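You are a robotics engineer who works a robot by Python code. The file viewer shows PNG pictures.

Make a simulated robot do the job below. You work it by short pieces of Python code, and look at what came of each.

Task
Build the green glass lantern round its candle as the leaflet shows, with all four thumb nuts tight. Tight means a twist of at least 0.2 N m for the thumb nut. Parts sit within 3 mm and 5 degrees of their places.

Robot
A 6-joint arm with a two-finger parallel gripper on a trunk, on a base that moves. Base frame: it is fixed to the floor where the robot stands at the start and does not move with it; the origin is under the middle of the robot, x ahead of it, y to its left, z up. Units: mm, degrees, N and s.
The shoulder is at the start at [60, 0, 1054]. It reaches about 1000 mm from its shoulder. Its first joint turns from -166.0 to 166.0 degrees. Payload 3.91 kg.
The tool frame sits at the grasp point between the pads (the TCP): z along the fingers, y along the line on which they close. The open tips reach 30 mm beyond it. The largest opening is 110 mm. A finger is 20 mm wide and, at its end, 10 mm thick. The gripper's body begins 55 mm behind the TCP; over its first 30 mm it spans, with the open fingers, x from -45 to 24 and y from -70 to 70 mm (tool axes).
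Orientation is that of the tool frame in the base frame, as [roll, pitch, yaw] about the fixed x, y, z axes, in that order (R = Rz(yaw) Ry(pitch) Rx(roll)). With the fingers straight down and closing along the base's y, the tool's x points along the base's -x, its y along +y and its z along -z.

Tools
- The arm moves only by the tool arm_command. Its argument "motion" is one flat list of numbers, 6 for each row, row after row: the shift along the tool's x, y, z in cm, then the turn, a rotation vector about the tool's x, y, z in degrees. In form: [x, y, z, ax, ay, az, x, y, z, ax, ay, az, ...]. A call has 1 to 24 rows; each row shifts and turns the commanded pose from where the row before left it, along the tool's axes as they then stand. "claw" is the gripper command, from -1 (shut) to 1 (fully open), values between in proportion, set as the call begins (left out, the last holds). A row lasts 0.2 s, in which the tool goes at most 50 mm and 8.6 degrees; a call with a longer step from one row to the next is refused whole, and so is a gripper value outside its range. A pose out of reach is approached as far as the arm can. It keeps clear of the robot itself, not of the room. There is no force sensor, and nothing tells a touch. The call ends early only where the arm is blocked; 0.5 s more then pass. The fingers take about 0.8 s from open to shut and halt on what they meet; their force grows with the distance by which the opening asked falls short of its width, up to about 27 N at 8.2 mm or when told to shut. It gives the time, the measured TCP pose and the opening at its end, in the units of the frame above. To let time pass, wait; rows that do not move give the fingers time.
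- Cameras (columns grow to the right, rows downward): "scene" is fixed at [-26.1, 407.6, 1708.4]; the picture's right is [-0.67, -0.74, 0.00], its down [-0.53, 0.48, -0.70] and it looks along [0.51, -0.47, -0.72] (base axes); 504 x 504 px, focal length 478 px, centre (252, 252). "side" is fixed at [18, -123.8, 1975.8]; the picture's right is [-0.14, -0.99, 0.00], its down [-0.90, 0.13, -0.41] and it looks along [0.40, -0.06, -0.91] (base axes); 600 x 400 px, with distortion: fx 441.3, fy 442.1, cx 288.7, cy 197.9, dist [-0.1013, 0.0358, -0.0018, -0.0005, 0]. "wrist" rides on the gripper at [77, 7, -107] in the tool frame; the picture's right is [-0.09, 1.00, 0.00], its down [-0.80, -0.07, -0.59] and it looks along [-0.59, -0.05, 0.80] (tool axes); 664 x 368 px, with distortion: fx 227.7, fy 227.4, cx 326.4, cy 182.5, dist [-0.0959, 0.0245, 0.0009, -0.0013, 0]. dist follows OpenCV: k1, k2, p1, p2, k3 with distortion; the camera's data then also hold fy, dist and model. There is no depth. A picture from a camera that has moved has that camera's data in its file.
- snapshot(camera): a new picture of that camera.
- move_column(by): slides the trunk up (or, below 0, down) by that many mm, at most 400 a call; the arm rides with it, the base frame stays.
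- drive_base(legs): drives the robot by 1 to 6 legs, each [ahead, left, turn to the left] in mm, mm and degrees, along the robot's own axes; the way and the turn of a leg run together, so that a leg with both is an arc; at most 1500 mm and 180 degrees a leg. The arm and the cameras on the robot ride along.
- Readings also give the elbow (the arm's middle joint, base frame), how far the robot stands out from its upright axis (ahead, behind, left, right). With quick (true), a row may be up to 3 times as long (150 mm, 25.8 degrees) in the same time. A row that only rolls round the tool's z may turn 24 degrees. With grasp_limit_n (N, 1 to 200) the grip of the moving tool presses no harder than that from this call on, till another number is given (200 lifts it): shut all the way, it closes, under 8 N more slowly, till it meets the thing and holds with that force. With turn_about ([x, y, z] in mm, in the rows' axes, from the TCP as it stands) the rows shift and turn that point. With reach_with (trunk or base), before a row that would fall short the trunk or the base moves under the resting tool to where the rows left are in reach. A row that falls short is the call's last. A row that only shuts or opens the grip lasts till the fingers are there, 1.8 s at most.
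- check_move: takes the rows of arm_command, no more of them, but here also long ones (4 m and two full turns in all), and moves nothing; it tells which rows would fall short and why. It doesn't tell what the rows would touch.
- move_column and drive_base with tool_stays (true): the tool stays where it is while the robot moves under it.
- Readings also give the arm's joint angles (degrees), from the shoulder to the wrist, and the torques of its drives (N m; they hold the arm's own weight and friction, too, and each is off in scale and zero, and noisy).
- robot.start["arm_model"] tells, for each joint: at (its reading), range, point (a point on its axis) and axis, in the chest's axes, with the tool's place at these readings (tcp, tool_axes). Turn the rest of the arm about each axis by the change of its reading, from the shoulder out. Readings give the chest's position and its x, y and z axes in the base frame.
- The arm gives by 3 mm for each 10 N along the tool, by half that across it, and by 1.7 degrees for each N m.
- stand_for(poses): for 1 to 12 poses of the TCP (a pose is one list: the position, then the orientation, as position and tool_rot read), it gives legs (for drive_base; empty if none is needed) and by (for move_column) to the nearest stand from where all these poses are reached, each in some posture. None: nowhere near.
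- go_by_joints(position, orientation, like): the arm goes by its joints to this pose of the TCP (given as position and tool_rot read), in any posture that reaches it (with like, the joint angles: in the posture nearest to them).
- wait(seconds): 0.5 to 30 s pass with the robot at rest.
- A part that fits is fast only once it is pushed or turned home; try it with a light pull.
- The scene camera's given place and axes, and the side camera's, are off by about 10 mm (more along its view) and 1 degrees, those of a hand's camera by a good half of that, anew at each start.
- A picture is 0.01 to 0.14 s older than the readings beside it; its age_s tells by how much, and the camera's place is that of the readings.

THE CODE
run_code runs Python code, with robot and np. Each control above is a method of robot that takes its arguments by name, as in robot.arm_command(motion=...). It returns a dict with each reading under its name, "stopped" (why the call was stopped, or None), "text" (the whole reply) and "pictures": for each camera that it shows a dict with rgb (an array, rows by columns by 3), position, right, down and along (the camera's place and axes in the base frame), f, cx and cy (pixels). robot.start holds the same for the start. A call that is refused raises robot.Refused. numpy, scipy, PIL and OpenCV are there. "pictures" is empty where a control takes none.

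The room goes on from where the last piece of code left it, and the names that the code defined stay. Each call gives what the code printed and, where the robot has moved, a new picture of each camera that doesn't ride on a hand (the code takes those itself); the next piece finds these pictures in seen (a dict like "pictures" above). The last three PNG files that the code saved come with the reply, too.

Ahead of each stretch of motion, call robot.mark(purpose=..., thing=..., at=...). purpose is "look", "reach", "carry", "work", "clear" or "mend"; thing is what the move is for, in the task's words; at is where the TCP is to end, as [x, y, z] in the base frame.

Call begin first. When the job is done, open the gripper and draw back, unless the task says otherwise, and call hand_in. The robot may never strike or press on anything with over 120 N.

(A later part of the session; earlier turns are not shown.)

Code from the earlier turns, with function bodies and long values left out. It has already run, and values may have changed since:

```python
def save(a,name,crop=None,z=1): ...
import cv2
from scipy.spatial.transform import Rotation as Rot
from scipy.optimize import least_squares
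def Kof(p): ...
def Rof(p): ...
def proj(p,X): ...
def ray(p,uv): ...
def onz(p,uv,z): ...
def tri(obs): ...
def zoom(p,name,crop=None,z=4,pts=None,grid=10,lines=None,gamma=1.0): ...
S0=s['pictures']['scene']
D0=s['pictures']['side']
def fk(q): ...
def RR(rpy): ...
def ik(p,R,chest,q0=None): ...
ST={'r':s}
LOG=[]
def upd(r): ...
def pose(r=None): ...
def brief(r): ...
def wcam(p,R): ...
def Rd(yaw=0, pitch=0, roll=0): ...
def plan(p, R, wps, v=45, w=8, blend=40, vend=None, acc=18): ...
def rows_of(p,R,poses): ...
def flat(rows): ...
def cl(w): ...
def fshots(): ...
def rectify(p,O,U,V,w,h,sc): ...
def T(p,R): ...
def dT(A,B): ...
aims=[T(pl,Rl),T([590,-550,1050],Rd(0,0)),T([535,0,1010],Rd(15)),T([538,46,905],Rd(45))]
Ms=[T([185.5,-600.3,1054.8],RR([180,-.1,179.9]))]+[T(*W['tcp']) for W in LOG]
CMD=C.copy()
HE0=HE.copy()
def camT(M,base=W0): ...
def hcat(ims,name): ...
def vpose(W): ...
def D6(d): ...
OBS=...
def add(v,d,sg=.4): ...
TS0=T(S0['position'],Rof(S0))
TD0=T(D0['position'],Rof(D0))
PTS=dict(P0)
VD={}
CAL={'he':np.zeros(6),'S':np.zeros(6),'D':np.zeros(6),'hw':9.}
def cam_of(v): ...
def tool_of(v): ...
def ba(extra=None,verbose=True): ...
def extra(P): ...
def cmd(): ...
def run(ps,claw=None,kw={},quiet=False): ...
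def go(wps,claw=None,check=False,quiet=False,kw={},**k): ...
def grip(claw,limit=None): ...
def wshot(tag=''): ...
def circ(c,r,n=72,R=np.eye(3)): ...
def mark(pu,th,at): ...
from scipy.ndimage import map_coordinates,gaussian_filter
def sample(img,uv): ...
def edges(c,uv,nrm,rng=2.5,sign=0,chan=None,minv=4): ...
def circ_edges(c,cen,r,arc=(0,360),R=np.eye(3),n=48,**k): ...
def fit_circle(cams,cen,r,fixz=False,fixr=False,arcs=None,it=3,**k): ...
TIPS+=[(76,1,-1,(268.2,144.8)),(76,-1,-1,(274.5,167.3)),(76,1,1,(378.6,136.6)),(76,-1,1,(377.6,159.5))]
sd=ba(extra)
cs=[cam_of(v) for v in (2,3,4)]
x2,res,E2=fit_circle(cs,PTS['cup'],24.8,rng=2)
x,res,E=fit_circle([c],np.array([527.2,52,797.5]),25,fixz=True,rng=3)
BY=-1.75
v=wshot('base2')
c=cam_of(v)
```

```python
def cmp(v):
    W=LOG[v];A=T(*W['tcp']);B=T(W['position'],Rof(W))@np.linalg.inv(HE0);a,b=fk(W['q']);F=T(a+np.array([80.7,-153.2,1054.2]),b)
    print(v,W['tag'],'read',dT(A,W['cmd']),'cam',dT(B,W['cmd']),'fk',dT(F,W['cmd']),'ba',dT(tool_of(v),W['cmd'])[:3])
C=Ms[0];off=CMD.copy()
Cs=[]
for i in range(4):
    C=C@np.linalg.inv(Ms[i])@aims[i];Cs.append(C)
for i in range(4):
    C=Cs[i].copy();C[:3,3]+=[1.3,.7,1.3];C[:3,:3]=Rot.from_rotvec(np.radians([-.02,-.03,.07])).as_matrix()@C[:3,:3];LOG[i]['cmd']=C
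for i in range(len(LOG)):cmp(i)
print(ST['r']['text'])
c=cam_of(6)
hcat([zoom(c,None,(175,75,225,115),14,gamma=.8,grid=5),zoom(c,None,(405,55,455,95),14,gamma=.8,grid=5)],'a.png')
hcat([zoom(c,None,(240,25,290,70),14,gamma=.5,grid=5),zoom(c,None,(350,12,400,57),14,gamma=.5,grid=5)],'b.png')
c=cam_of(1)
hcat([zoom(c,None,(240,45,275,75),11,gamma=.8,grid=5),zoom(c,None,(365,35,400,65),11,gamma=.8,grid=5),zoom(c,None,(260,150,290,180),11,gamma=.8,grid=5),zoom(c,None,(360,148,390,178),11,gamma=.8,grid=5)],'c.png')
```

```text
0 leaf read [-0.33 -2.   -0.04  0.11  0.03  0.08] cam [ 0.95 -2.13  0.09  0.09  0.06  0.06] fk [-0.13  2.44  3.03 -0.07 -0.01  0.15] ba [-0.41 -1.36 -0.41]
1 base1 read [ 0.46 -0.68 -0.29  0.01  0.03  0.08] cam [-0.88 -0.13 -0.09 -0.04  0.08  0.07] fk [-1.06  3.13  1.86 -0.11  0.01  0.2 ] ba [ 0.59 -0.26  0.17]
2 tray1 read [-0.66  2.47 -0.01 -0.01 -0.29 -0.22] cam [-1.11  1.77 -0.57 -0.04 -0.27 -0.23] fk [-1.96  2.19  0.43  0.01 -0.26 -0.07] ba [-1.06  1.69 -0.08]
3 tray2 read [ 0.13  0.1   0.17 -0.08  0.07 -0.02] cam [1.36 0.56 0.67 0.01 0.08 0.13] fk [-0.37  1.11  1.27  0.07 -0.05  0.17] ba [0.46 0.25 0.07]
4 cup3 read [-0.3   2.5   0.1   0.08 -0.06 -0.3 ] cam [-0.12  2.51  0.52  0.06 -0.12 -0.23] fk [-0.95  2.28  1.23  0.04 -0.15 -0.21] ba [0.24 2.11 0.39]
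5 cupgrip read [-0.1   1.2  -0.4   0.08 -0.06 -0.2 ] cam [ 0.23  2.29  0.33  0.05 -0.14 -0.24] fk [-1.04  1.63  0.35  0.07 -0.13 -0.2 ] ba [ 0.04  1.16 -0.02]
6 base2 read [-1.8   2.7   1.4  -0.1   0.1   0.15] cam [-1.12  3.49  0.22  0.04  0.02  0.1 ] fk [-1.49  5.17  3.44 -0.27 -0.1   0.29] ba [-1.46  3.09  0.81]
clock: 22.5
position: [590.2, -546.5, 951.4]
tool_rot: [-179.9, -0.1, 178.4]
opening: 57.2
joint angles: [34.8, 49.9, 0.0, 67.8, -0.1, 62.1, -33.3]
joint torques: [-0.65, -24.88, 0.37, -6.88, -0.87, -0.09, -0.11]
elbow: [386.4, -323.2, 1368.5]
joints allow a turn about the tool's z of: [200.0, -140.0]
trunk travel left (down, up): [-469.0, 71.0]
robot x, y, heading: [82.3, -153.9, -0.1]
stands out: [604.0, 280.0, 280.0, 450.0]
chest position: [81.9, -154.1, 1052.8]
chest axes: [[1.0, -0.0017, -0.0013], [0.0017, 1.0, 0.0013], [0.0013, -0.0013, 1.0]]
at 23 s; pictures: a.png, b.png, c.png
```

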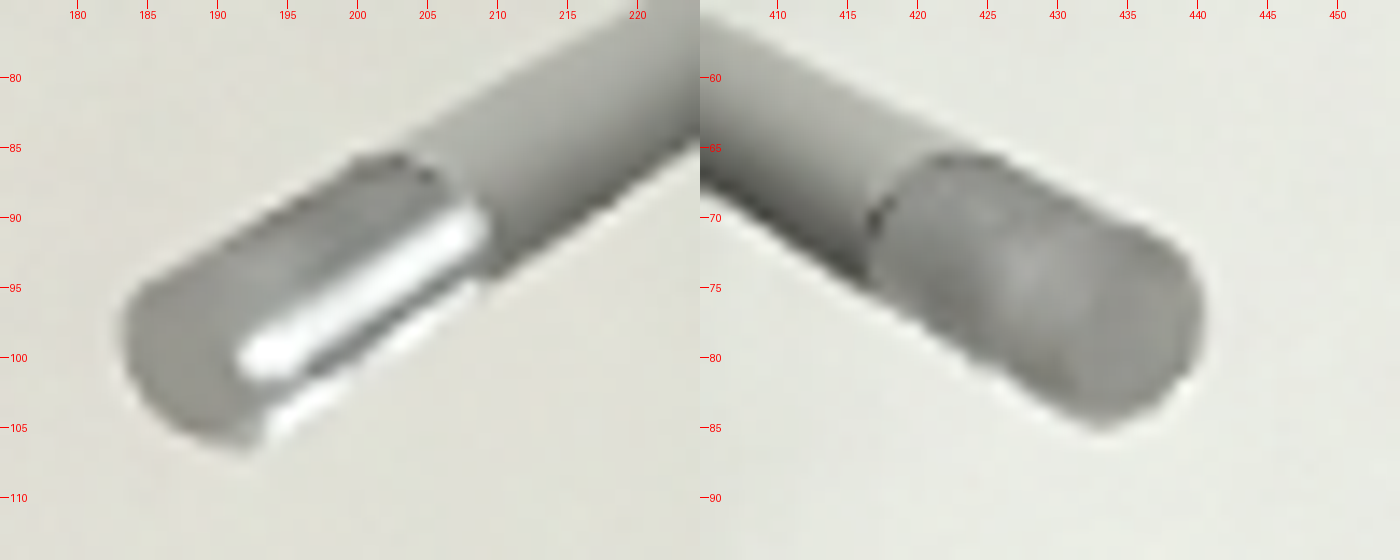

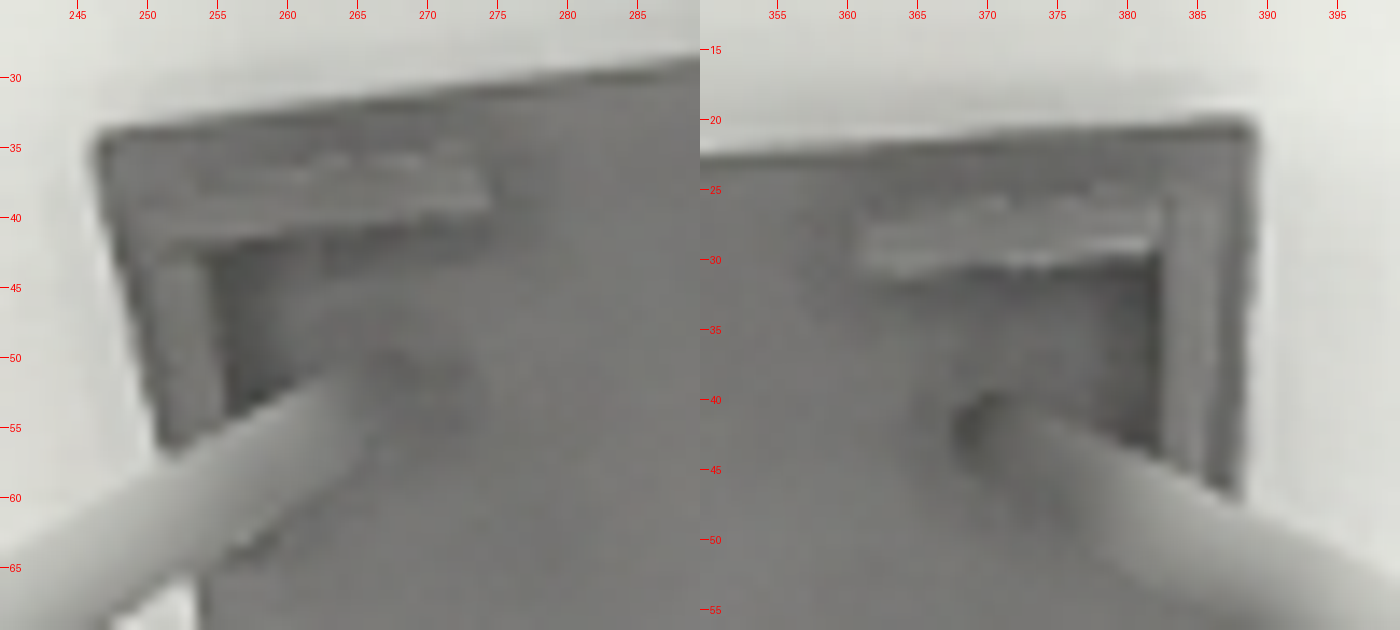

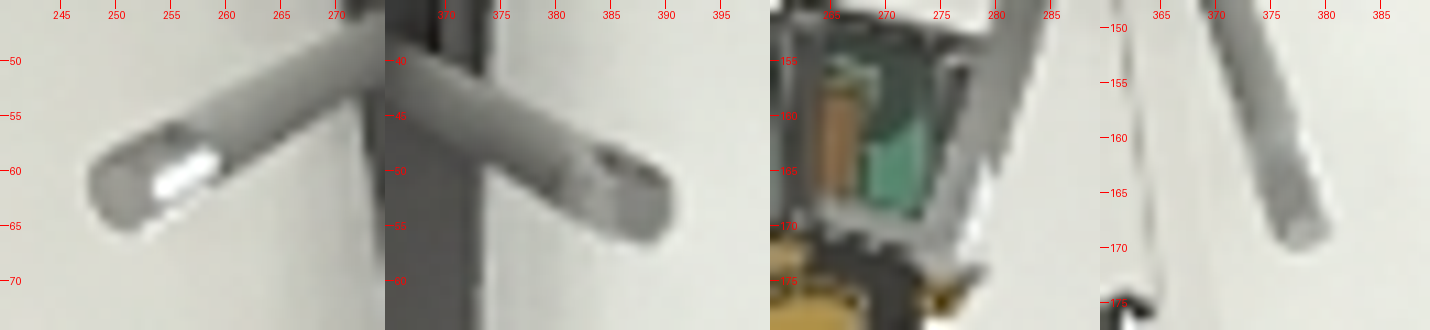

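```python
# base model params: cx,cy,ztop,yaw,half plate,half rod spacing,rod height,rod radius,ring r in,ring r out,ring h
BM=dict(cx=592,cy=-549.3,z=786.5,yaw=-1.75,hp=75,hr=55,H=173.5,rr=3,ri=30,ro=34.5,rh=3)
def BT(m=None):
    m=m or BM;return T([m['cx'],m['cy'],m['z']],Rot.from_euler('z',m['yaw'],degrees=True).as_matrix())
def app(M,X): X=np.atleast_2d(np.array(X,float));return X@M[:3,:3].T+M[:3,3]
CORN={'NL':(-1,1),'NR':(-1,-1),'FL':(1,1),'FR':(1,-1)}
def base_curves(m,cpos,use):
    B=BT(m);out={};t=np.linspace(0,1,30)[:,None];h=m['hp']
    for nm,a,b in (('eN',(-h,-h),(-h,h)),('eF',(h,-h),(h,h)),('eL',(-h,h),(h,h)),('eR',(-h,-h),(h,-h))):
        a=np.r_[a,0];b=np.r_[b,0];out[nm]=app(B,a+(b-a)*(.03+.94*t))
    for k,(sx,sy) in CORN.items():
        o=app(B,[sx*m['hr'],sy*m['hr'],0])[0];d=(o-cpos)[:2];D=np.linalg.norm(d);d/=D;n=np.array([-d[1],d[0],0]);q=m['rr']/D
        for sg in (1,-1): out['r'+k+('+' if sg>0 else '-')]=o+sg*n*m['rr']*np.sqrt(1-q*q)-np.r_[d,0]*m['rr']*q+np.array([0,0,1])*(40+(m['H']-62)*t)
        a=np.arctan2(d[1],d[0])+np.linspace(-1.2,1.2,12)
        out['t'+k]=o+np.c_[np.cos(a),np.sin(a),0*a]*m.get('rt',2.8)+[0,0,m['H']]
    a=np.linspace(0,2*np.pi,60)
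    out['ri']=app(B,np.c_[np.cos(a)*m['ri'],np.sin(a)*m['ri'],0*a+m['rh']])
    return {k:x for k,x in out.items() if use is None or k in use}
def cnorm(uv):
    tg=np.gradient(uv,axis=0);n=np.c_[tg[:,1],-tg[:,0]];return n/np.linalg.norm(n,axis=1,keepdims=True)
def handmask(W,extra=None):
    m=np.ones((368,664),np.uint8)
    cv2.fillPoly(m,[np.array([(90,368),(160,215),(480,198),(565,368)])],0)
    tc=camT(HE0@D6(CAL['he']));w=W['open']/2
    for sg in (1,-1):
        X=[[x,sg*y,z] for x in (-11,11) for (y,z) in ((w-1,31),(w+12,31),(w+20,10),(w+24,-40),(w-1,-40))]
        cv2.fillConvexPoly(m,cv2.convexHull(proj(tc,X).astype(np.int32)),0)
    if extra is not None:
        for X in extra: cv2.fillConvexPoly(m,cv2.convexHull(proj(tc,X).astype(np.int32)),0)
    return cv2.erode(m,np.ones((5,5),np.uint8),borderValue=1)
def inmask(m,uv):
    i=np.round(uv).astype(int);ok=(i[:,0]>3)&(i[:,0]<660)&(i[:,1]>3)&(i[:,1]<364);r=np.zeros(len(uv),bool);r[ok]=m[i[ok,1],i[ok,0]]>0;return r
HELD={};USE={}
def fit_base(views,free=(),he_free=False,rngs=(5,2.5,1.5),sp=3.,sr=.15,curves=base_curves,model=None,verbose=True):
    m0=dict(model or BM);free=list(free)
    x=np.r_[[m0[k] for k in free],CAL['he'],np.ravel([VD.get(v,np.zeros(6)) for v in views])];nf=len(free)
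    VP={v:vpose(LOG[v]) for v in views};MK={v:handmask(LOG[v],HELD.get(v)) for v in views};he0=CAL['he'].copy()
    def un(x):
        m=dict(m0);m.update(zip(free,x[:nf]));he=HE0@D6(x[nf:nf+6])
        return m,{v:camT(VP[v]@D6(x[nf+6+6*i:nf+12+6*i])@he,LOG[v]) for i,v in enumerate(views)}
    for rng in rngs:
        m,cs=un(x);E={}
        for v,c in cs.items():
            E[v]={}
            for k,X in curves(m,c['position'],USE.get(v)).items():
                Xc=(X-c['position'])@Rof(c)
                if (Xc[:,2]<10).any() or (np.linalg.norm(Xc[:,:2],axis=1)/Xc[:,2]>2).any():continue
                uv=proj(c,X);n=cnorm(uv);e,ok=edges(c,uv,n,rng=min(rng,3) if k[0]=='r' and k!='ri' else rng);ok&=inmask(MK[v],uv)
                if ok.sum()>2:E[v][k]=(e,n,ok)
        def f(x):
            m,cs=un(x);o=[]
            for v,c in cs.items():
                cu=curves(m,c['position'],E[v].keys())
                for k,(e,n,ok) in E[v].items():o.append(((proj(c,cu[k])-e)*n).sum(1)[ok]/.5)
            d=np.concatenate(o);d=np.sign(d)*np.sqrt(np.log1p(d*d))
            return np.r_[d,(x[nf:nf+6]-he0)/(np.array([.6,.6,.5,.2,.2,.1]) if he_free else 1e-3),x[nf+6:]/np.tile([sp,sp,sp/2,sr,sr,sr],len(views))]
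        r=least_squares(f,x);x=r.x
    m,cs=un(x)
    for i,v in enumerate(views):VD[v]=x[nf+6+6*i:nf+12+6*i]
    if he_free:CAL['he']=x[nf:nf+6]
    if verbose:
        print({k:round(float(m[k]),2) for k in free},'he',x[nf:nf+6],'n',len(r.fun),'med',np.median(np.abs(r.fun))*.5)
        for v in views:print(v,'VD',VD[v],'true-cmd',dT(tool_of(v),LOG[v]['cmd']))
    return m,E
def show_base(v,name,crop,z,E=None,curves=base_curves,m=None,**k):
    c=cam_of(v);cu=curves(m or BM,c['position'],None if E is None else E[v].keys())
    return zoom(c,name,crop,z,lines=[proj(c,X) for X in cu.values()],pts=None if E is None else np.concatenate([e[ok] for e,n,ok in E[v].values()]),**k)
HELD[6]=[np.r_[circ([0,0,21],29.5),circ([0,0,37.5],29.5)]]
VD[6]=np.array([-1.8,-1.2,0,0,0,0.])
m,E=fit_base([1,6],free=['hp','H','rr','ri','rh','z'],sp=1.5)
BM.update(m)
show_base(6,'a.png',(170,0,490,215),4.6,E,gamma=.7);show_base(1,'b.png',(230,0,410,185),6,E,gamma=.7)
```

```text
{'hp': 74.88, 'H': 172.27, 'rr': 2.93, 'ri': 29.52, 'rh': 6.62, 'z': 787.76} he [ 0.66  0.77 -5.44 -0.54  0.3  -0.03] n 736 med 0.10128090402531492
1 VD [-0.67  0.32  0.19  0.13  0.01  0.09] true-cmd [ 0.53  0.05 -0.32 -0.14  0.06 -0.02]
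6 VD [-1.35 -1.36 -0.2   0.11 -0.06  0.13] true-cmd [-0.15  1.7   1.01 -0.14 -0.   -0.  ]
at 23 s; pictures: a.png, b.png
```

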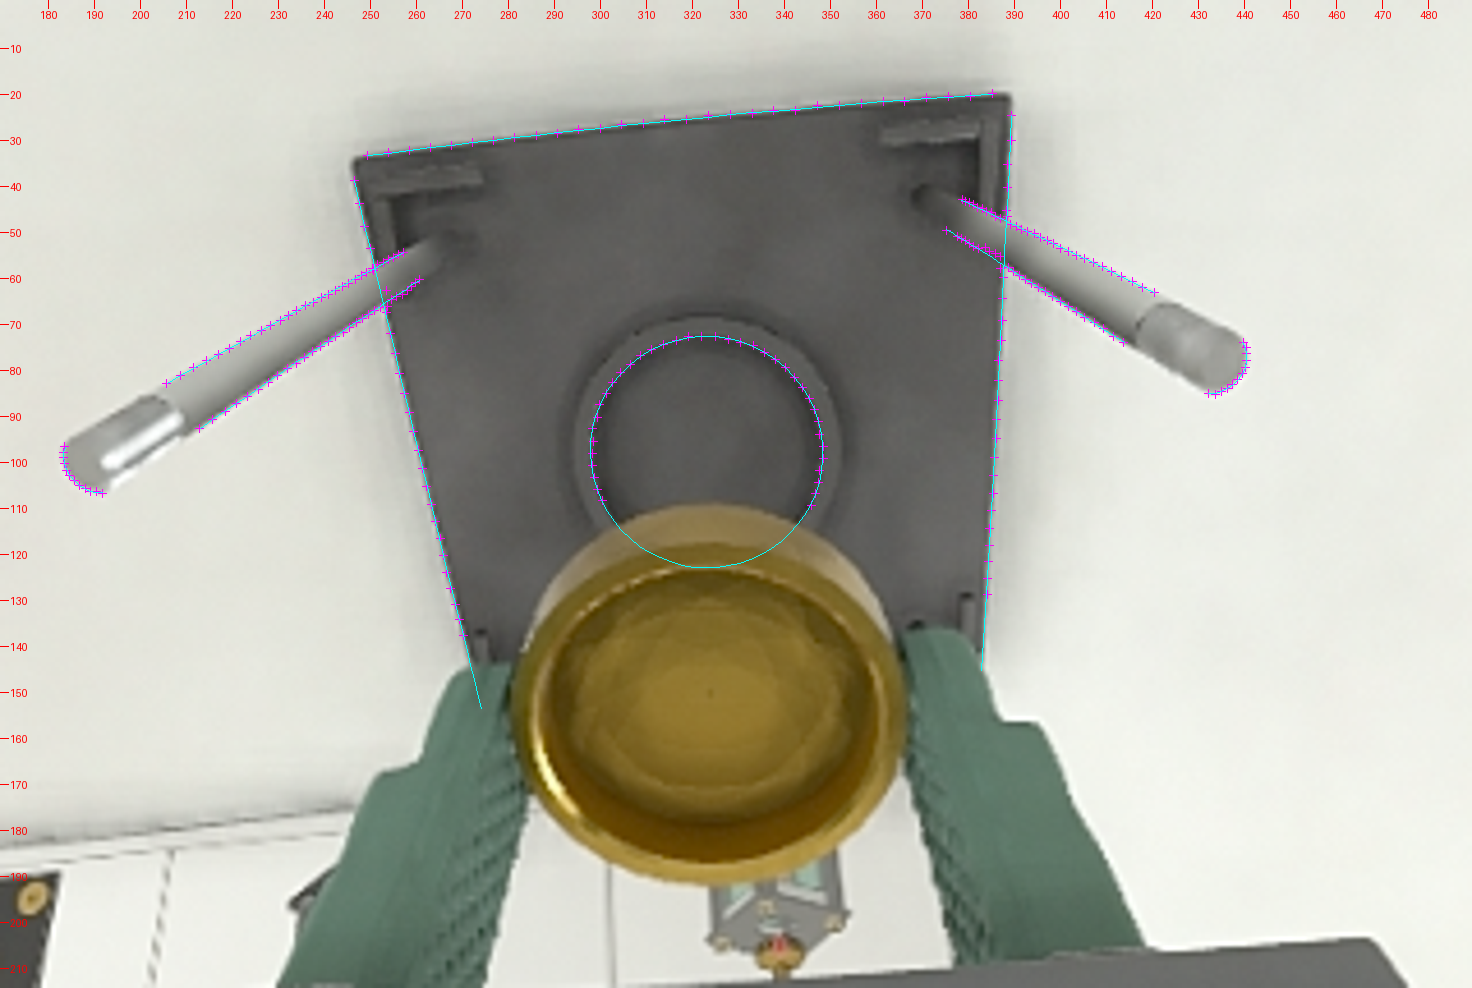

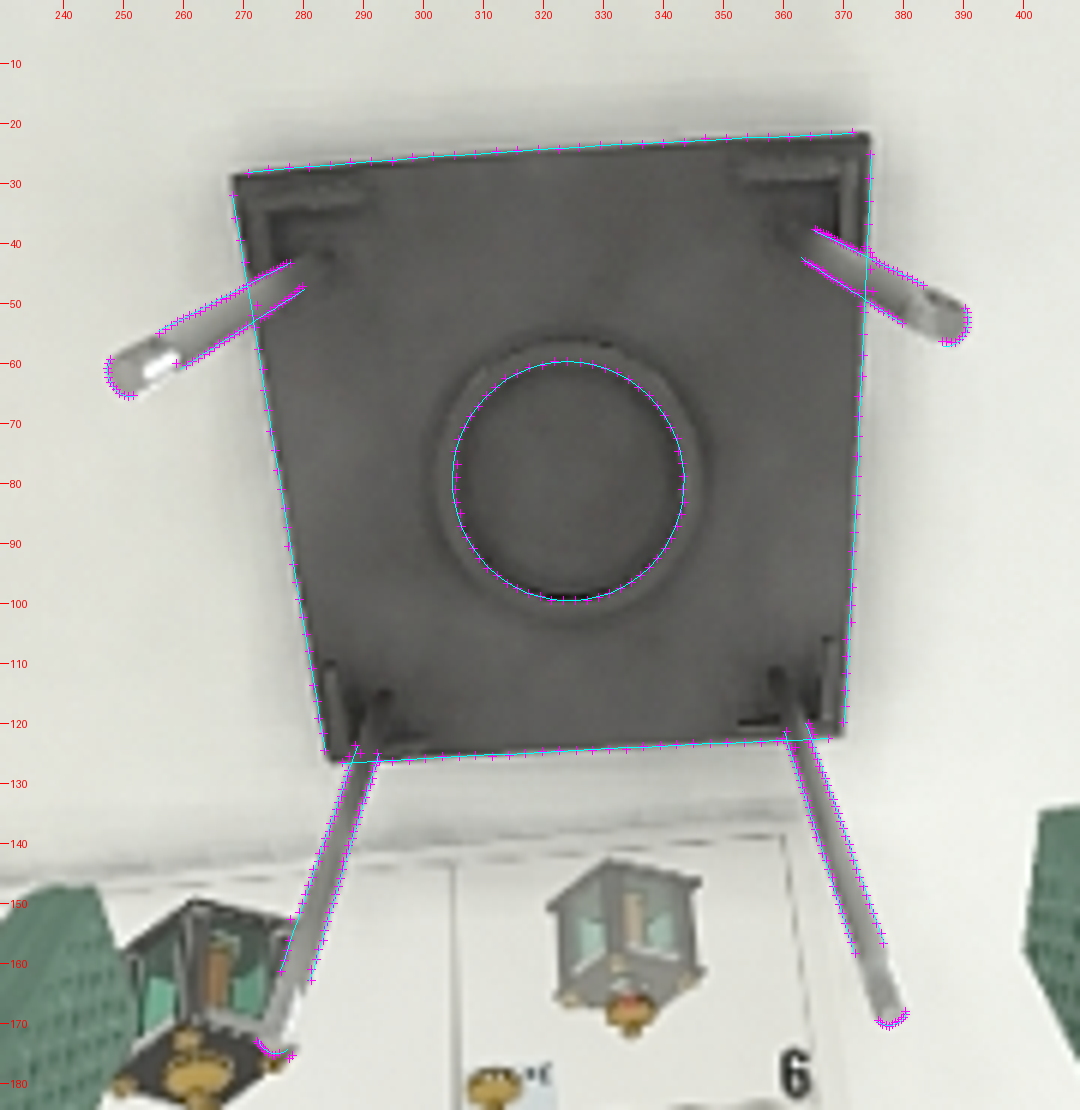

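```python
go([([592,-550,840],None)],v=25)
v=wshot('base3');HELD[v]=HELD[6]
m,E=fit_base([v]);cmp(v)
show_base(v,'a.png',(170,0,490,215),4.6,E,gamma=.7)
# cup in hand
tc=camT(HE0@D6(CAL['he']),LOG[v])
def incup(v):
    tc=camT(HE0@D6(CAL['he']),LOG[v])
    x,res,E=fit_circle([tc],np.array([0,0,21.]),28.8,fixr=True,chan=(1,-.5,-.5),sign=-1,arcs=[(100,260)]);print('rim',x,res)
    x,res,E=fit_circle([tc],np.array([0,0,37.]),28.8,fixz=True,fixr=True,chan=(1,-.5,-.5),sign=-1,arcs=[(-60,60)]);print('bottom',x,res)
incup(5);incup(6);incup(v)
```

```text
t 24.2 pos [590.8, -547.7, 841.4] open 57.2 rows 6 err [-1.2   2.3   1.4   0.    0.1   0.15] q [34.9, 59.7, 0.0, 69.6, -0.1, 50.5, -33.3] tau [-1.0, -26.65, 0.38, -5.39, -0.74, -0.13, -0.05]
{} he [ 0.66  0.77 -5.44 -0.54  0.3  -0.03] n 118 med 0.10122197264492355
7 VD [-1.82 -0.99  0.77  0.1  -0.05  0.04] true-cmd [ 0.67  1.64  0.72 -0.12 -0.01  0.1 ]
7 base3 read [-1.2   2.3   1.4   0.    0.1   0.15] cam [-1.03  3.06  1.59 -0.04 -0.03  0.12] fk [-1.57  4.63  3.24 -0.26 -0.11  0.21] ba [0.67 1.64 0.72]
rim [ 0.99  0.14 18.96 28.8 ] 0.12894810968652357
bottom [-0.18 -0.02 37.   28.8 ] 0.10465072922662447
rim [ 0.32  0.08 19.87 28.8 ] 0.10951870240122158
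bottom [-0.01 -0.12 37.   28.8 ] 0.09294458754015791
rim [ 0.72  0.04 19.2  28.8 ] 0.11249312369577918
bottom [-0.13  0.03 37.   28.8 ] 0.16522083582332675
at 24 s; pictures: scene, side, a.png
```

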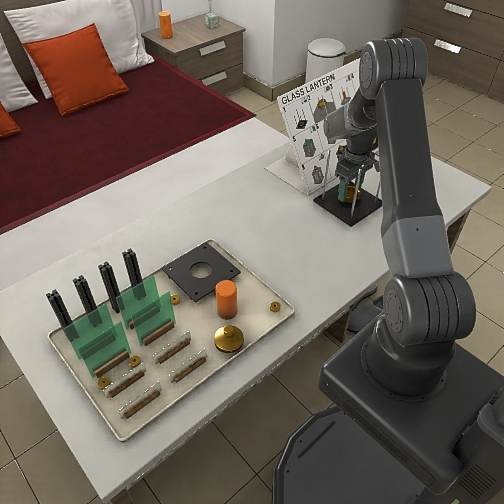

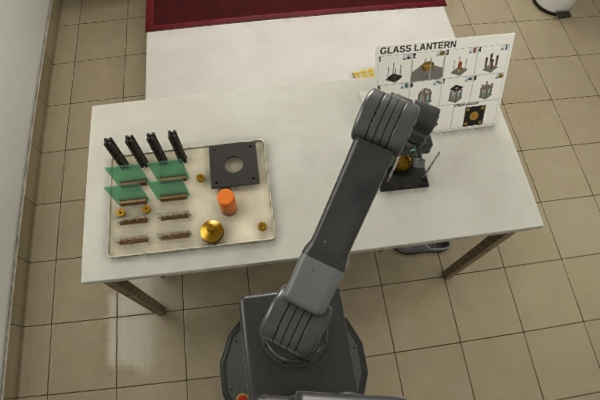

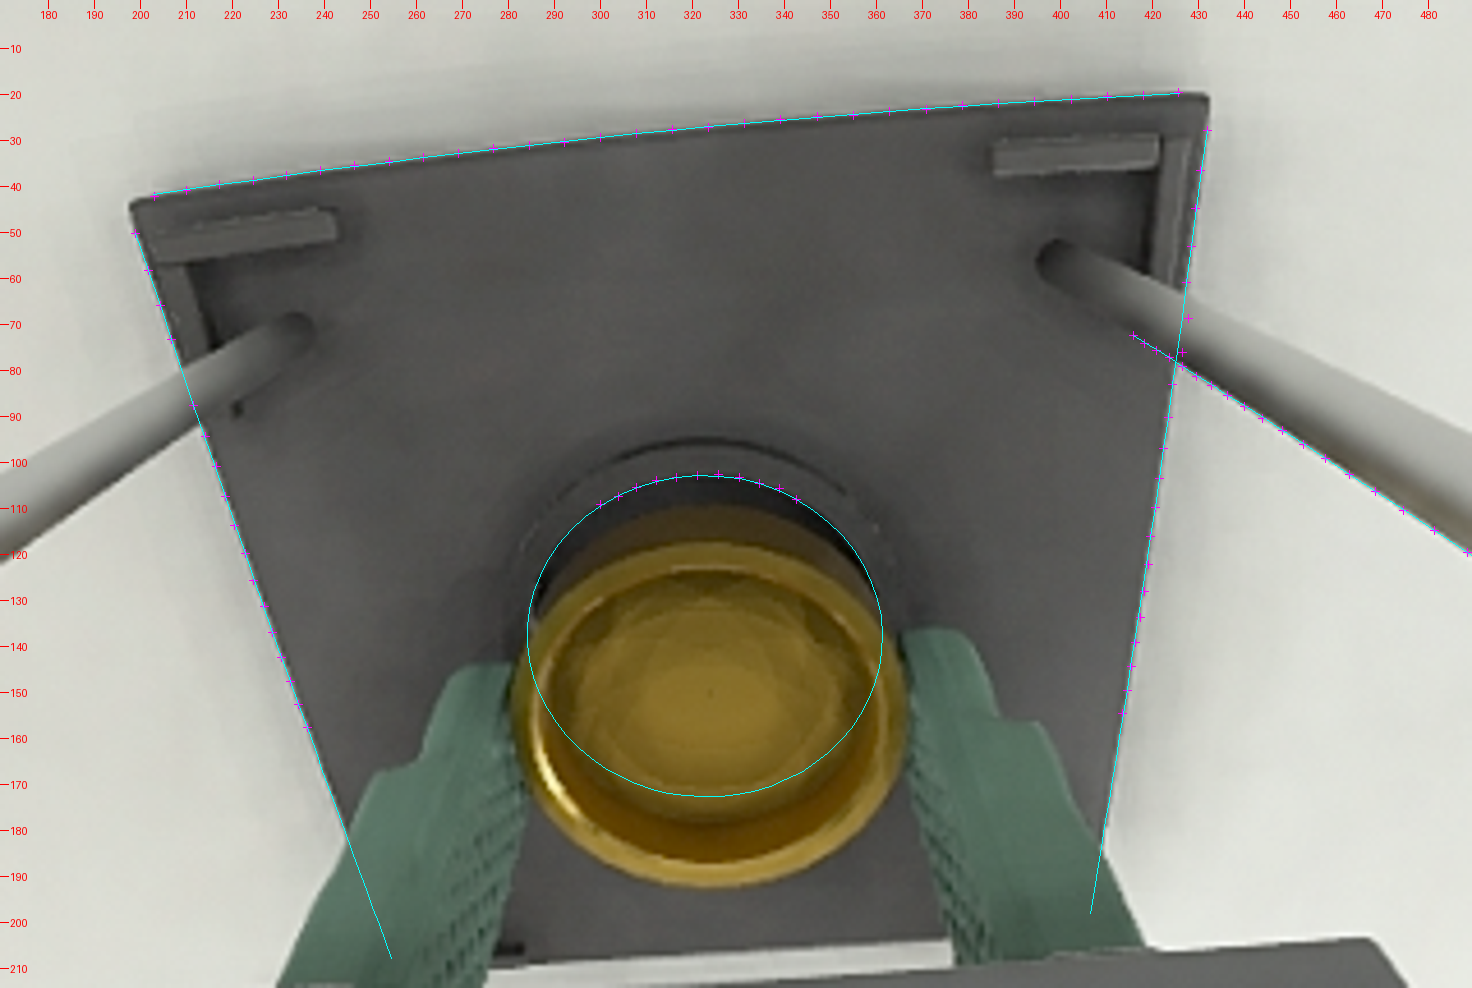

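```python
go([([591.35,-550.95,833],None,3),([591.35,-550.95,822.8],None)],v=8)
v=wshot('cupin');HELD[v]=HELD[6]
def base_curves(m,cpos,use):
    B=BT(m);out={};t=np.linspace(0,1,30)[:,None];h=m['hp']
    for nm,a,b in (('eN',(-h,-h),(-h,h)),('eF',(h,-h),(h,h)),('eL',(-h,h),(h,h)),('eR',(-h,-h),(h,-h))):
        a=np.r_[a,0];b=np.r_[b,0];out[nm]=app(B,a+(b-a)*(.03+.94*t))
    for k,(sx,sy) in CORN.items():
        o=app(B,[sx*m['hr'],sy*m['hr'],0])[0];d=(o-cpos)[:2];D=np.linalg.norm(d);d/=D;n=np.array([-d[1],d[0],0]);q=m['rr']/D
        top=min(m['H']-22,cpos[2]-m['z']-60);lo=m.get('rlo',15)
        for sg in (1,-1): out['r'+k+('+' if sg>0 else '-')]=o+sg*n*m['rr']*np.sqrt(1-q*q)-np.r_[d,0]*m['rr']*q+np.array([0,0,1])*(lo+(top-lo)*t)
        a=np.arctan2(d[1],d[0])+np.linspace(-1.2,1.2,12)
        out['t'+k]=o+np.c_[np.cos(a),np.sin(a),0*a]*m.get('rt',2.8)+[0,0,m['H']]
    a=np.linspace(0,2*np.pi,60)
    out['ri']=app(B,np.c_[np.cos(a)*m['ri'],np.sin(a)*m['ri'],0*a+m['rh']])
    return {k:x for k,x in out.items() if use is None or k in use}
VD[v]=VD[7].copy()
m,E=fit_base([7,v],curves=base_curves);cmp(v);incup(v);print(tool_of(v)[:3,3])
show_base(v,'a.png',(170,0,490,215),4.6,E,gamma=.7,curves=base_curves)
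```

```text
t 24.9 pos [590.3, -550.4, 827.6] open 57.5 rows 3 err [-1.05  0.55  4.8   0.    0.1   0.15] q [35.0, 61.2, 0.0, 69.2, 0.0, 49.5, -33.5] tau [-0.04, -20.05, 0.45, -3.54, -0.28, -0.32, -0.13]
{} he [ 0.66  0.77 -5.44 -0.54  0.3  -0.03] n 395 med 0.10181217574406519
7 VD [-1.75 -1.07  0.73  0.08 -0.07  0.1 ] true-cmd [ 0.6   1.56  0.77 -0.11 -0.04  0.04]
8 VD [-1.21  0.66  0.22  0.08 -0.11  0.1 ] true-cmd [ 0.59  1.61  4.24 -0.15 -0.03  0.02]
8 cupin read [-1.05  0.55  4.8   0.    0.1   0.15] cam [-0.21  1.42  4.12 -0.12  0.04  0.09] fk [-0.55  4.37  6.51 -0.14 -0.07  0.24] ba [0.59 1.61 4.24]
rim [ 1.47  0.14 18.43 28.8 ] 0.0987340506237308
bottom [-1.5   1.25 37.   28.8 ] 0.22350910195726834
[ 591.94 -549.34  827.04]
at 25 s; pictures: scene, side, a.png
```

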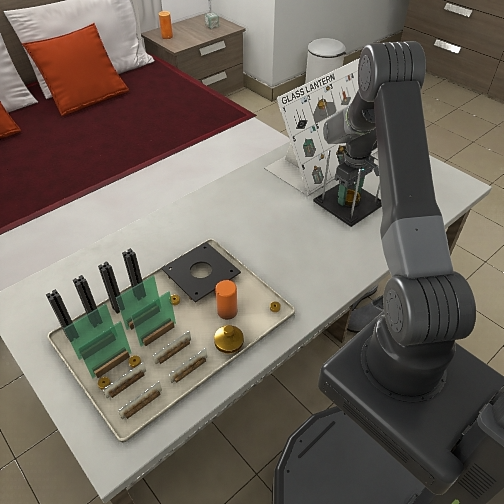

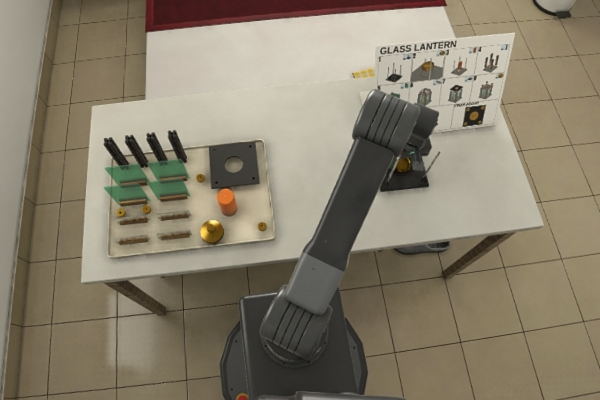

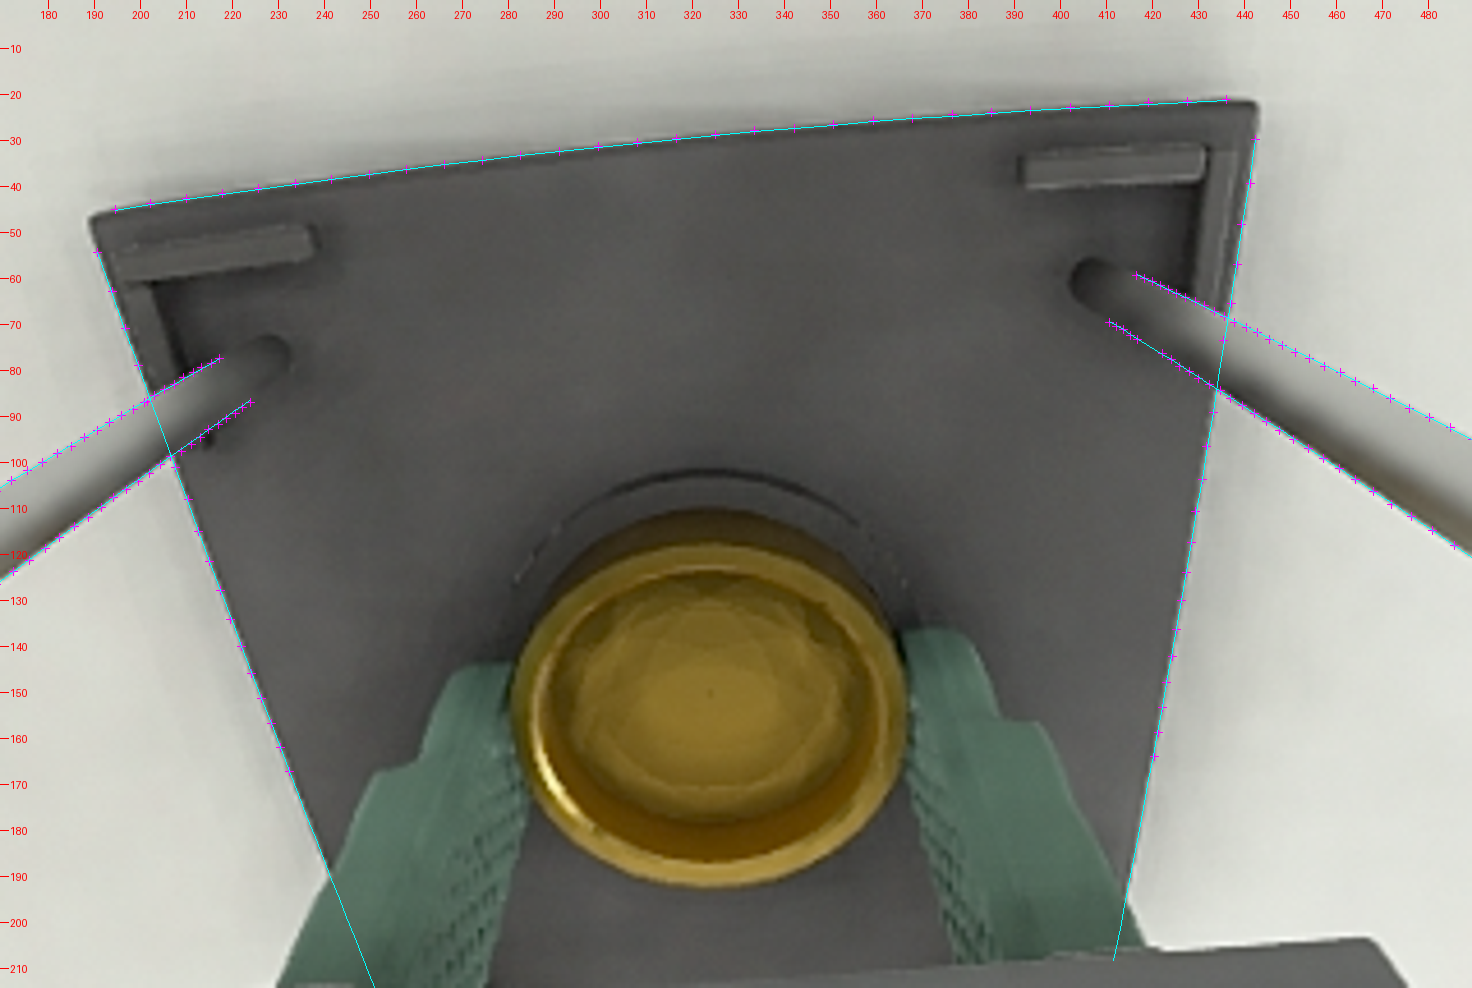

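```python
cs=[cam_of(v) for v in (2,3,4)]
x,res,E=fit_circle(cs,np.array([526.3,-18.4,867]),24.3,chan=(1,0,-1),sign=-1,arcs=[(-80,80)]*3);print('candle outer',x,res)
def release(claw,up=3,n=2):
    p,R=cmd();p=p+[0,0,up];return [(p,R)]*n
def go2(pre,wps,claw=None,kw={},**k):
    return run(pre+plan(*pre[-1],wps,**k),claw,kw)
mark('clear','candle cup',[591.4,-551,1020])
go2(release(0,3.5,3),[([591.35,-550.95,1015],None)],claw=cl(76))
v=wshot('cupdone');m,E=fit_base([v],curves=base_curves)
c=cam_of(v);x,res,_=fit_circle([c],np.array([592,-549.3,807.5]),28.8,fixr=True,chan=(1,-.5,-.5),sign=-1,arcs=[(-110,110)]);print('cup rim',x,res)
show_base(v,'a.png',(200,0,440,215),5,E,gamma=.7,curves=base_curves)
```

```text
candle outer [527.84 -18.85 864.48  24.71] 0.1042984205519073
t 27.4 pos [592.6, -550.3, 1015.7] open 76.2 rows 10 err [ 1.25  0.65  0.7   0.   -0.   -0.45] q [35.1, 45.7, 0.0, 63.9, 0.0, 70.4, -33.0] tau [-0.64, -22.89, 0.41, -7.25, -0.83, 0.0, -0.15]
{} he [ 0.66  0.77 -5.44 -0.54  0.3  -0.03] n 410 med 0.1671913422642468
9 VD [-0.5   0.28 -0.15  0.07  0.07  0.02] true-cmd [ 1.06  0.66  1.08 -0.09  0.09 -0.48]
cup rim [ 591.1  -549.22  806.91   28.8 ] 0.09280305606556469
at 27 s; pictures: scene, side, a.png
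```

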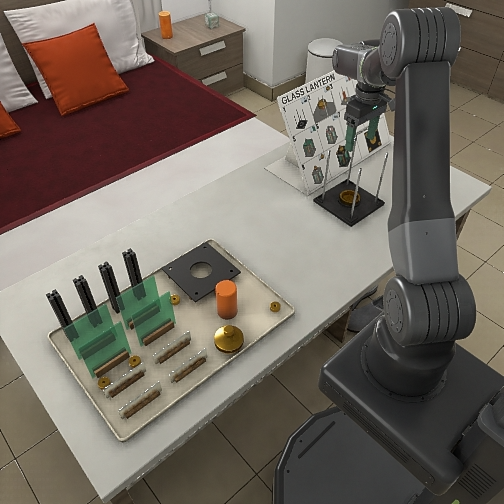

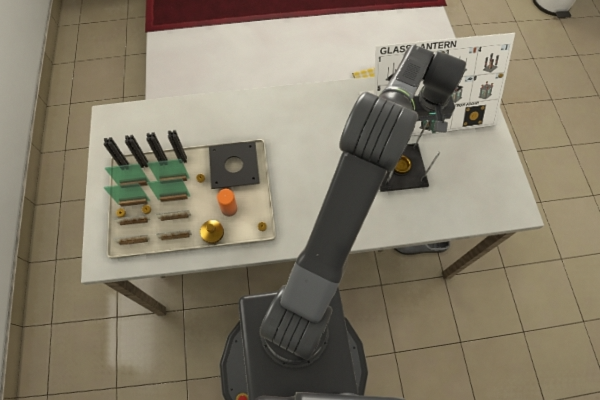

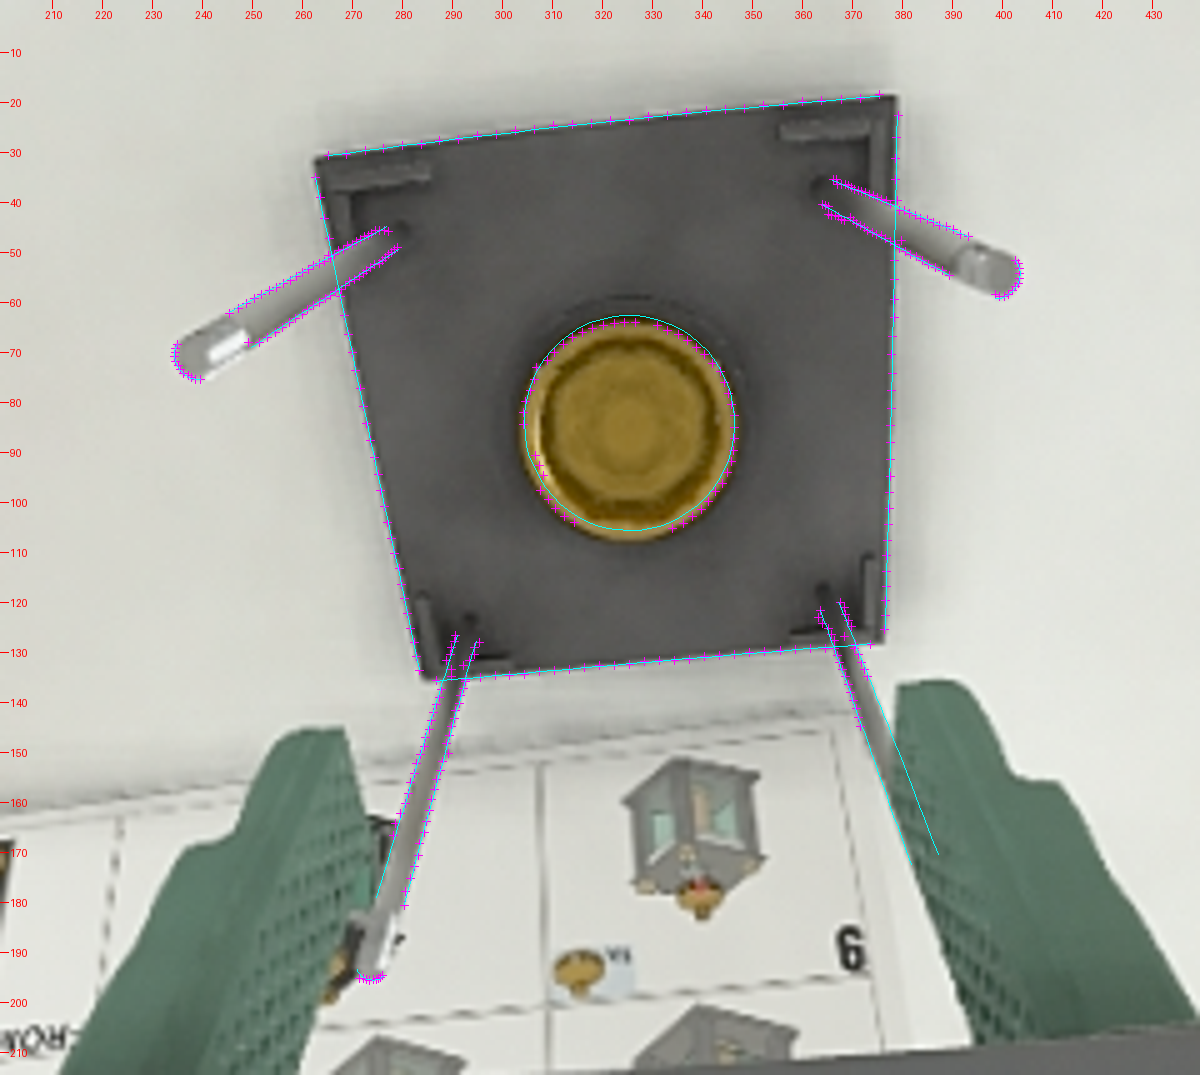

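```python
mark('reach','candle',[527,-18.6,876])
go([([540,-150,1000],None,120),([527,-19.6,960],None,25),([527,-19.6,915],None)])
v=wshot('candle1');cmp(v);c=cam_of(v)
x,res,E=fit_circle([c],np.array([527,-18.6,866]),24.5,fixz=True,chan=(1,0,-1),sign=-1,arcs=[(-110,110)]);print('candle outer',x,res)
zoom(c,'a.png',(170,0,560,215),3.8,pts=np.r_[E[0],proj(c,[PTS[k] for k in ['wick','capknob','roofh2','roofh3','roofc3','roofc2','nutB','nutA','nutC']])],lines=[proj(c,circ([x[0],x[1],779],x[3]))])
```

```text
t 31.5 pos [527.5, -18.0, 916.0] open 76.2 rows 15 err [ 0.5   1.6   1.    0.   -0.   -0.45] q [-28.4, 36.0, 0.0, 104.4, 0.0, 39.5, 30.5] tau [-0.41, -16.43, 0.46, -3.64, -0.5, -0.11, -0.12]
10 candle1 read [ 0.5   1.6   1.    0.   -0.   -0.45] cam [ 1.46  1.67  1.46 -0.11 -0.07 -0.38] fk [-0.06  2.41  2.02 -0.04 -0.08 -0.36] ba [0.65 1.09 0.82]
candle outer [528.61 -21.39 866.    24.26] 0.12288783361641409
at 32 s; pictures: scene, side, a.png
```

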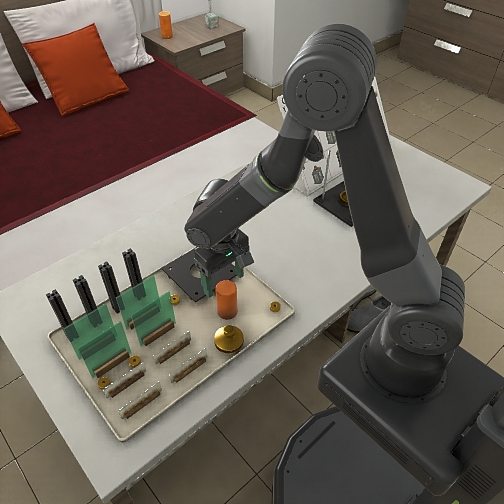

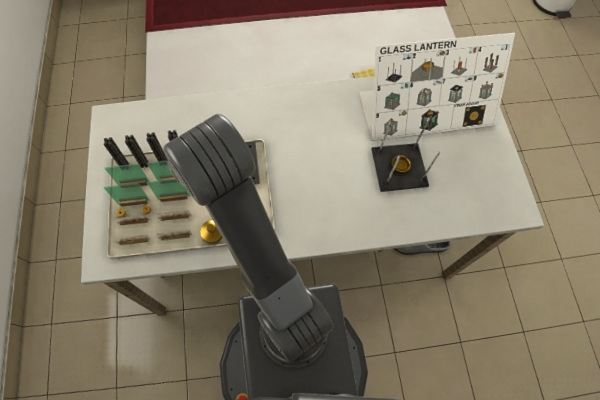

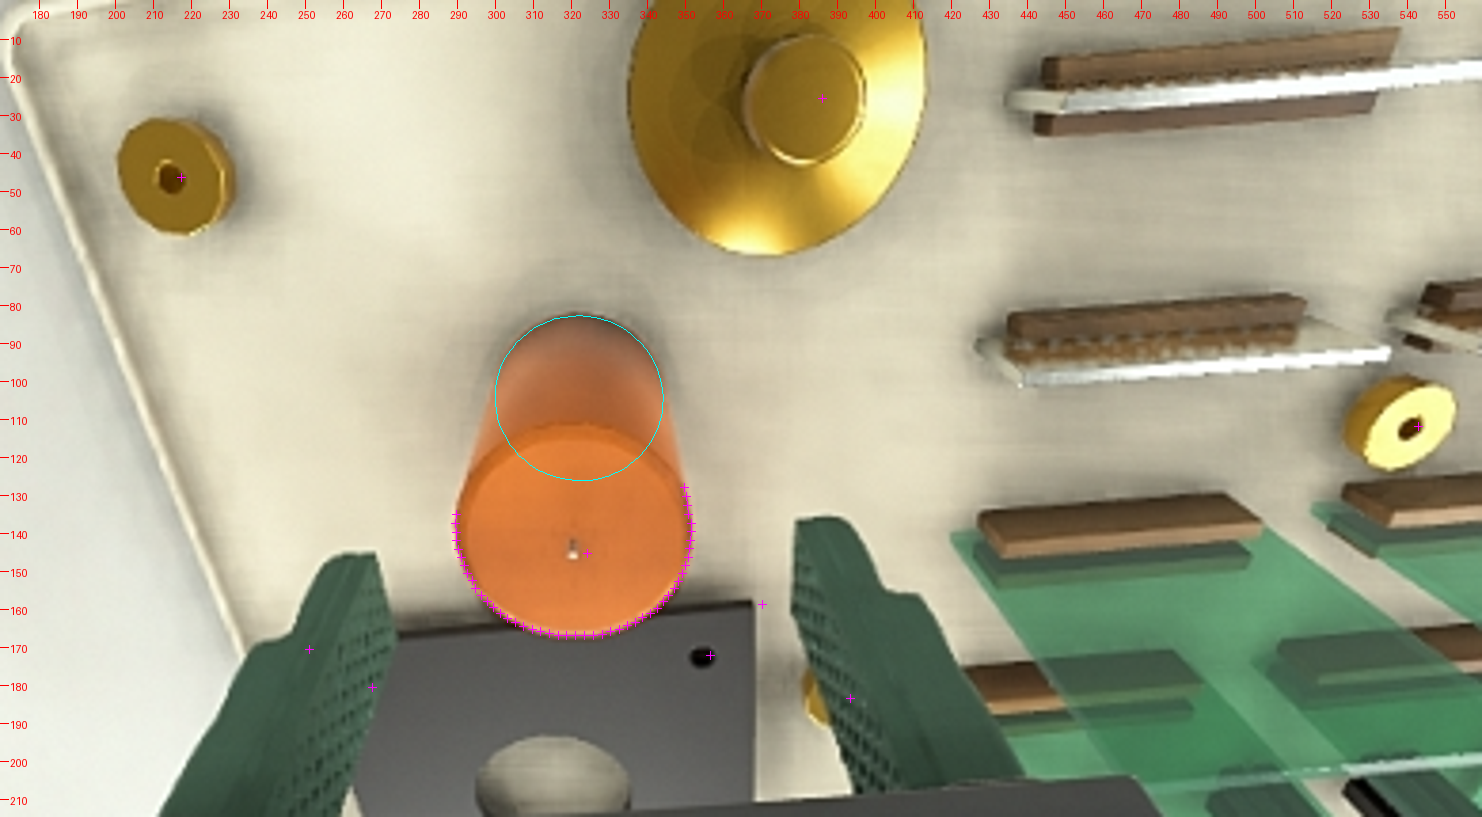

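```python
add(10,{'nutA':(214.5,46.3),'wick':(320.3,145),'roofh3':(354.2,172.4),'roofc3':(367.4,158.6),'nutC':(540.3,112.4),'capknob':(381.6,25.3),'paneB_rb':(419.8,140.6)})
# base edge fits as point observations
OBS=[o for o in OBS if not(o[0]==1 and (o[1].startswith('rod') or o[1].startswith('b') or o[1]=='ring'))]
for v in (1,6,7,9):
    c=cam_of(v);B=BT()
    for k,(sx,sy) in CORN.items():
        for nm,X in (('rod'+k,[sx*55,sy*55,BM['H']]),('b'+k,[sx*BM['hp'],sy*BM['hp'],0])):
            Xw=app(B,X);uv=proj(c,Xw)[0]
            if ((Xw-c['position'])@Rof(c))[0,2]>40 and 0<uv[0]<664 and 0<uv[1]<215:OBS.append((v,nm,tuple(uv),.3))
VDb={v:VD[v].copy() for v in VD};HEb=CAL['he'].copy()
import inspect
SP=[1.2,1.2,.6,.12,.12,.12]
def ba(extra=None,verbose=True):
    from collections import Counter
    cnt=Counter(o[1] for o in OBS);names=[k for k in cnt if cnt[k]>1]
    obs=[o for o in OBS if o[1] in names]
    views=sorted({o[0] for o in obs if not isinstance(o[0],str)})
    for k in names:
        if k not in PTS: PTS[k]=tri([(cam_of(o[0]),o[2]) for o in obs if o[1]==k])[0]
    VP={v:vpose(LOG[v]) for v in views};G={}
    for v in views+['S','D']:
        oo=[o for o in obs if o[0]==v];G[v]=(np.array([names.index(o[1]) for o in oo]),np.array([o[2] for o in oo],float),np.array([o[3] for o in oo]),oo)
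    x0=np.r_[CAL['he'],CAL['S'],CAL['D'],CAL['hw'],np.ravel([VD.get(v,np.zeros(6)) for v in views]),np.ravel([PTS[k] for k in names])]
    n0=19+6*len(views)
    def f(x):
        X=x[n0:].reshape(-1,3);he=HE0@D6(x[:6]);out=[]
        for v,(ii,uv,sg,oo) in G.items():
            if v=='S':c=camT(TS0@D6(x[6:12]),S0)
            elif v=='D':c=camT(TD0@D6(x[12:18]),D0)
            else:j=19+6*views.index(v);c=camT(VP[v]@D6(x[j:j+6])@he)
            out.append(((proj(c,X[ii])-uv)/sg[:,None]).ravel())
        out.append(((proj(camT(he),[[sx*x[18],sy*w/2,30] for w,sx,sy,_ in TIPS])-np.array([t[3] for t in TIPS]))/.6).ravel())
        out+= [x[:6]/np.array([5,5,5,.6,.6,.6]),x[6:18]/np.tile([10,10,15,1,1,1],2),[(x[18]-10)/1],x[19:n0]/np.tile(SP,len(views))]
        if extra: out.append(extra({k:X[i] for i,k in enumerate(names)}))
        return np.concatenate(out)
    r=least_squares(f,x0,loss='soft_l1',f_scale=1.5,max_nfev=25);x=r.x
    CAL.update(he=x[:6],S=x[6:12],D=x[12:18],hw=x[18])
    for i,v in enumerate(views):VD[v]=x[19+6*i:25+6*i]
    for i,k in enumerate(names):PTS[k]=x[n0+3*i:n0+3*i+3]
    sd=np.sqrt(np.diag(np.linalg.inv(r.jac.T@r.jac)))
    if verbose:
        print('cost',r.cost,len(r.fun),'he',CAL['he'],'sd he',sd[:6]);print('HE pos',(HE0@D6(CAL['he']))[:3,3])
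        for v in views:print(v,LOG[v]['tag'],'true-read',dT(tool_of(v),vpose(LOG[v])),'true-cmd',dT(tool_of(v),LOG[v]['cmd']))
        for o in obs:
            e=proj(cam_of(o[0]),PTS[o[1]])[0]-o[2]
            if np.abs(e).max()>2*o[3]:print('  res',o[0],o[1],e)
    return {k:sd[n0+3*i:n0+3*i+3] for i,k in enumerate(names)}
sd=ba(extra)
for k in ['wick','nutA','nutB','roofh3','rodNL','rodNR','rodFL','rodFR','bNL','post1']:print(k,PTS[k],sd[k])
c=cam_of(10);x,res,E=fit_circle([cam_of(v) for v in (2,3,4,10)],np.array([527,-18.6,866]),24.5,chan=(1,0,-1),sign=-1,arcs=[(-80,80)]*4);print('candle outer',x,res, 'in tool',app(np.linalg.inv(tool_of(10)),x[:3]))
```

```text
cost 31.390850671084017 465 he [ 1.18  1.06 -5.3  -0.44  0.13 -0.02] sd he [0.52 0.54 0.53 0.18 0.16 0.11]
HE pos [  79.23    8.34 -111.74]
0 leaf true-read [-0.96  0.19 -0.64  0.03  0.14 -0.03] true-cmd [-0.76 -1.18 -0.62  0.13  0.18  0.04]
1 base1 true-read [-0.04  0.75 -0.01 -0.02 -0.04  0.  ] true-cmd [-0.18  0.48 -0.14 -0.03  0.02  0.08]
2 tray1 true-read [-0.9   0.43  0.03  0.02 -0.   -0.05] true-cmd [-1.49  1.84 -0.17 -0.01 -0.28 -0.28]
3 tray2 true-read [ 0.09 -0.71 -0.24  0.   -0.01  0.03] true-cmd [ 0.59 -0.49  0.04 -0.03  0.06  0.08]
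4 cup3 true-read [ 0.39 -1.39  0.05  0.03 -0.04  0.02] true-cmd [ 0.18  1.12  0.36  0.1  -0.14 -0.24]
6 base2 true-read [ 0.51 -0.96  0.32 -0.   -0.07 -0.03] true-cmd [-0.95  2.13  1.13 -0.03 -0.01  0.09]
7 base3 true-read [ 0.79 -0.66 -0.26 -0.   -0.03 -0.01] true-cmd [-0.33  2.02  1.24 -0.02  0.    0.12]
9 cupdone true-read [-0.21  0.68  0.17  0.04  0.03  0.04] true-cmd [ 0.34  1.08  1.11  0.02  0.05 -0.42]
10 candle1 true-read [ 0.2   2.    0.16 -0.    0.06  0.04] true-cmd [ 0.85  3.09  0.98 -0.06  0.02 -0.38]
wick [525.61 -19.02 878.79] [0.97 0.75 1.6 ]
nutA [ 454.89 -107.6   797.16] [0.79 0.93 1.38]
nutB [632.81  56.09 797.16] [1.28 1.01 1.38]
roofh3 [606.3    9.27 802.06] [1.2  0.84 1.46]
rodNL [ 538.01 -492.17  960.33] [0.66 0.73 0.91]
rodNR [ 534.62 -601.97  960.31] [0.68 0.7  0.91]
rodFL [ 647.72 -495.6   960.29] [0.91 0.72 0.92]
rodFR [ 644.17 -605.33  960.3 ] [0.89 0.67 0.89]
bNL [ 518.51 -471.69  788.41] [0.83 0.79 1.17]
post1 [707.06 106.74 934.39] [2.43 1.55 2.3 ]
candle outer [526.02 -19.04 870.48  23.74] 0.10656526076233891 in tool [[ 1.72 -2.55 45.51]]
at 32 s; pictures: none, as the robot has not moved
```

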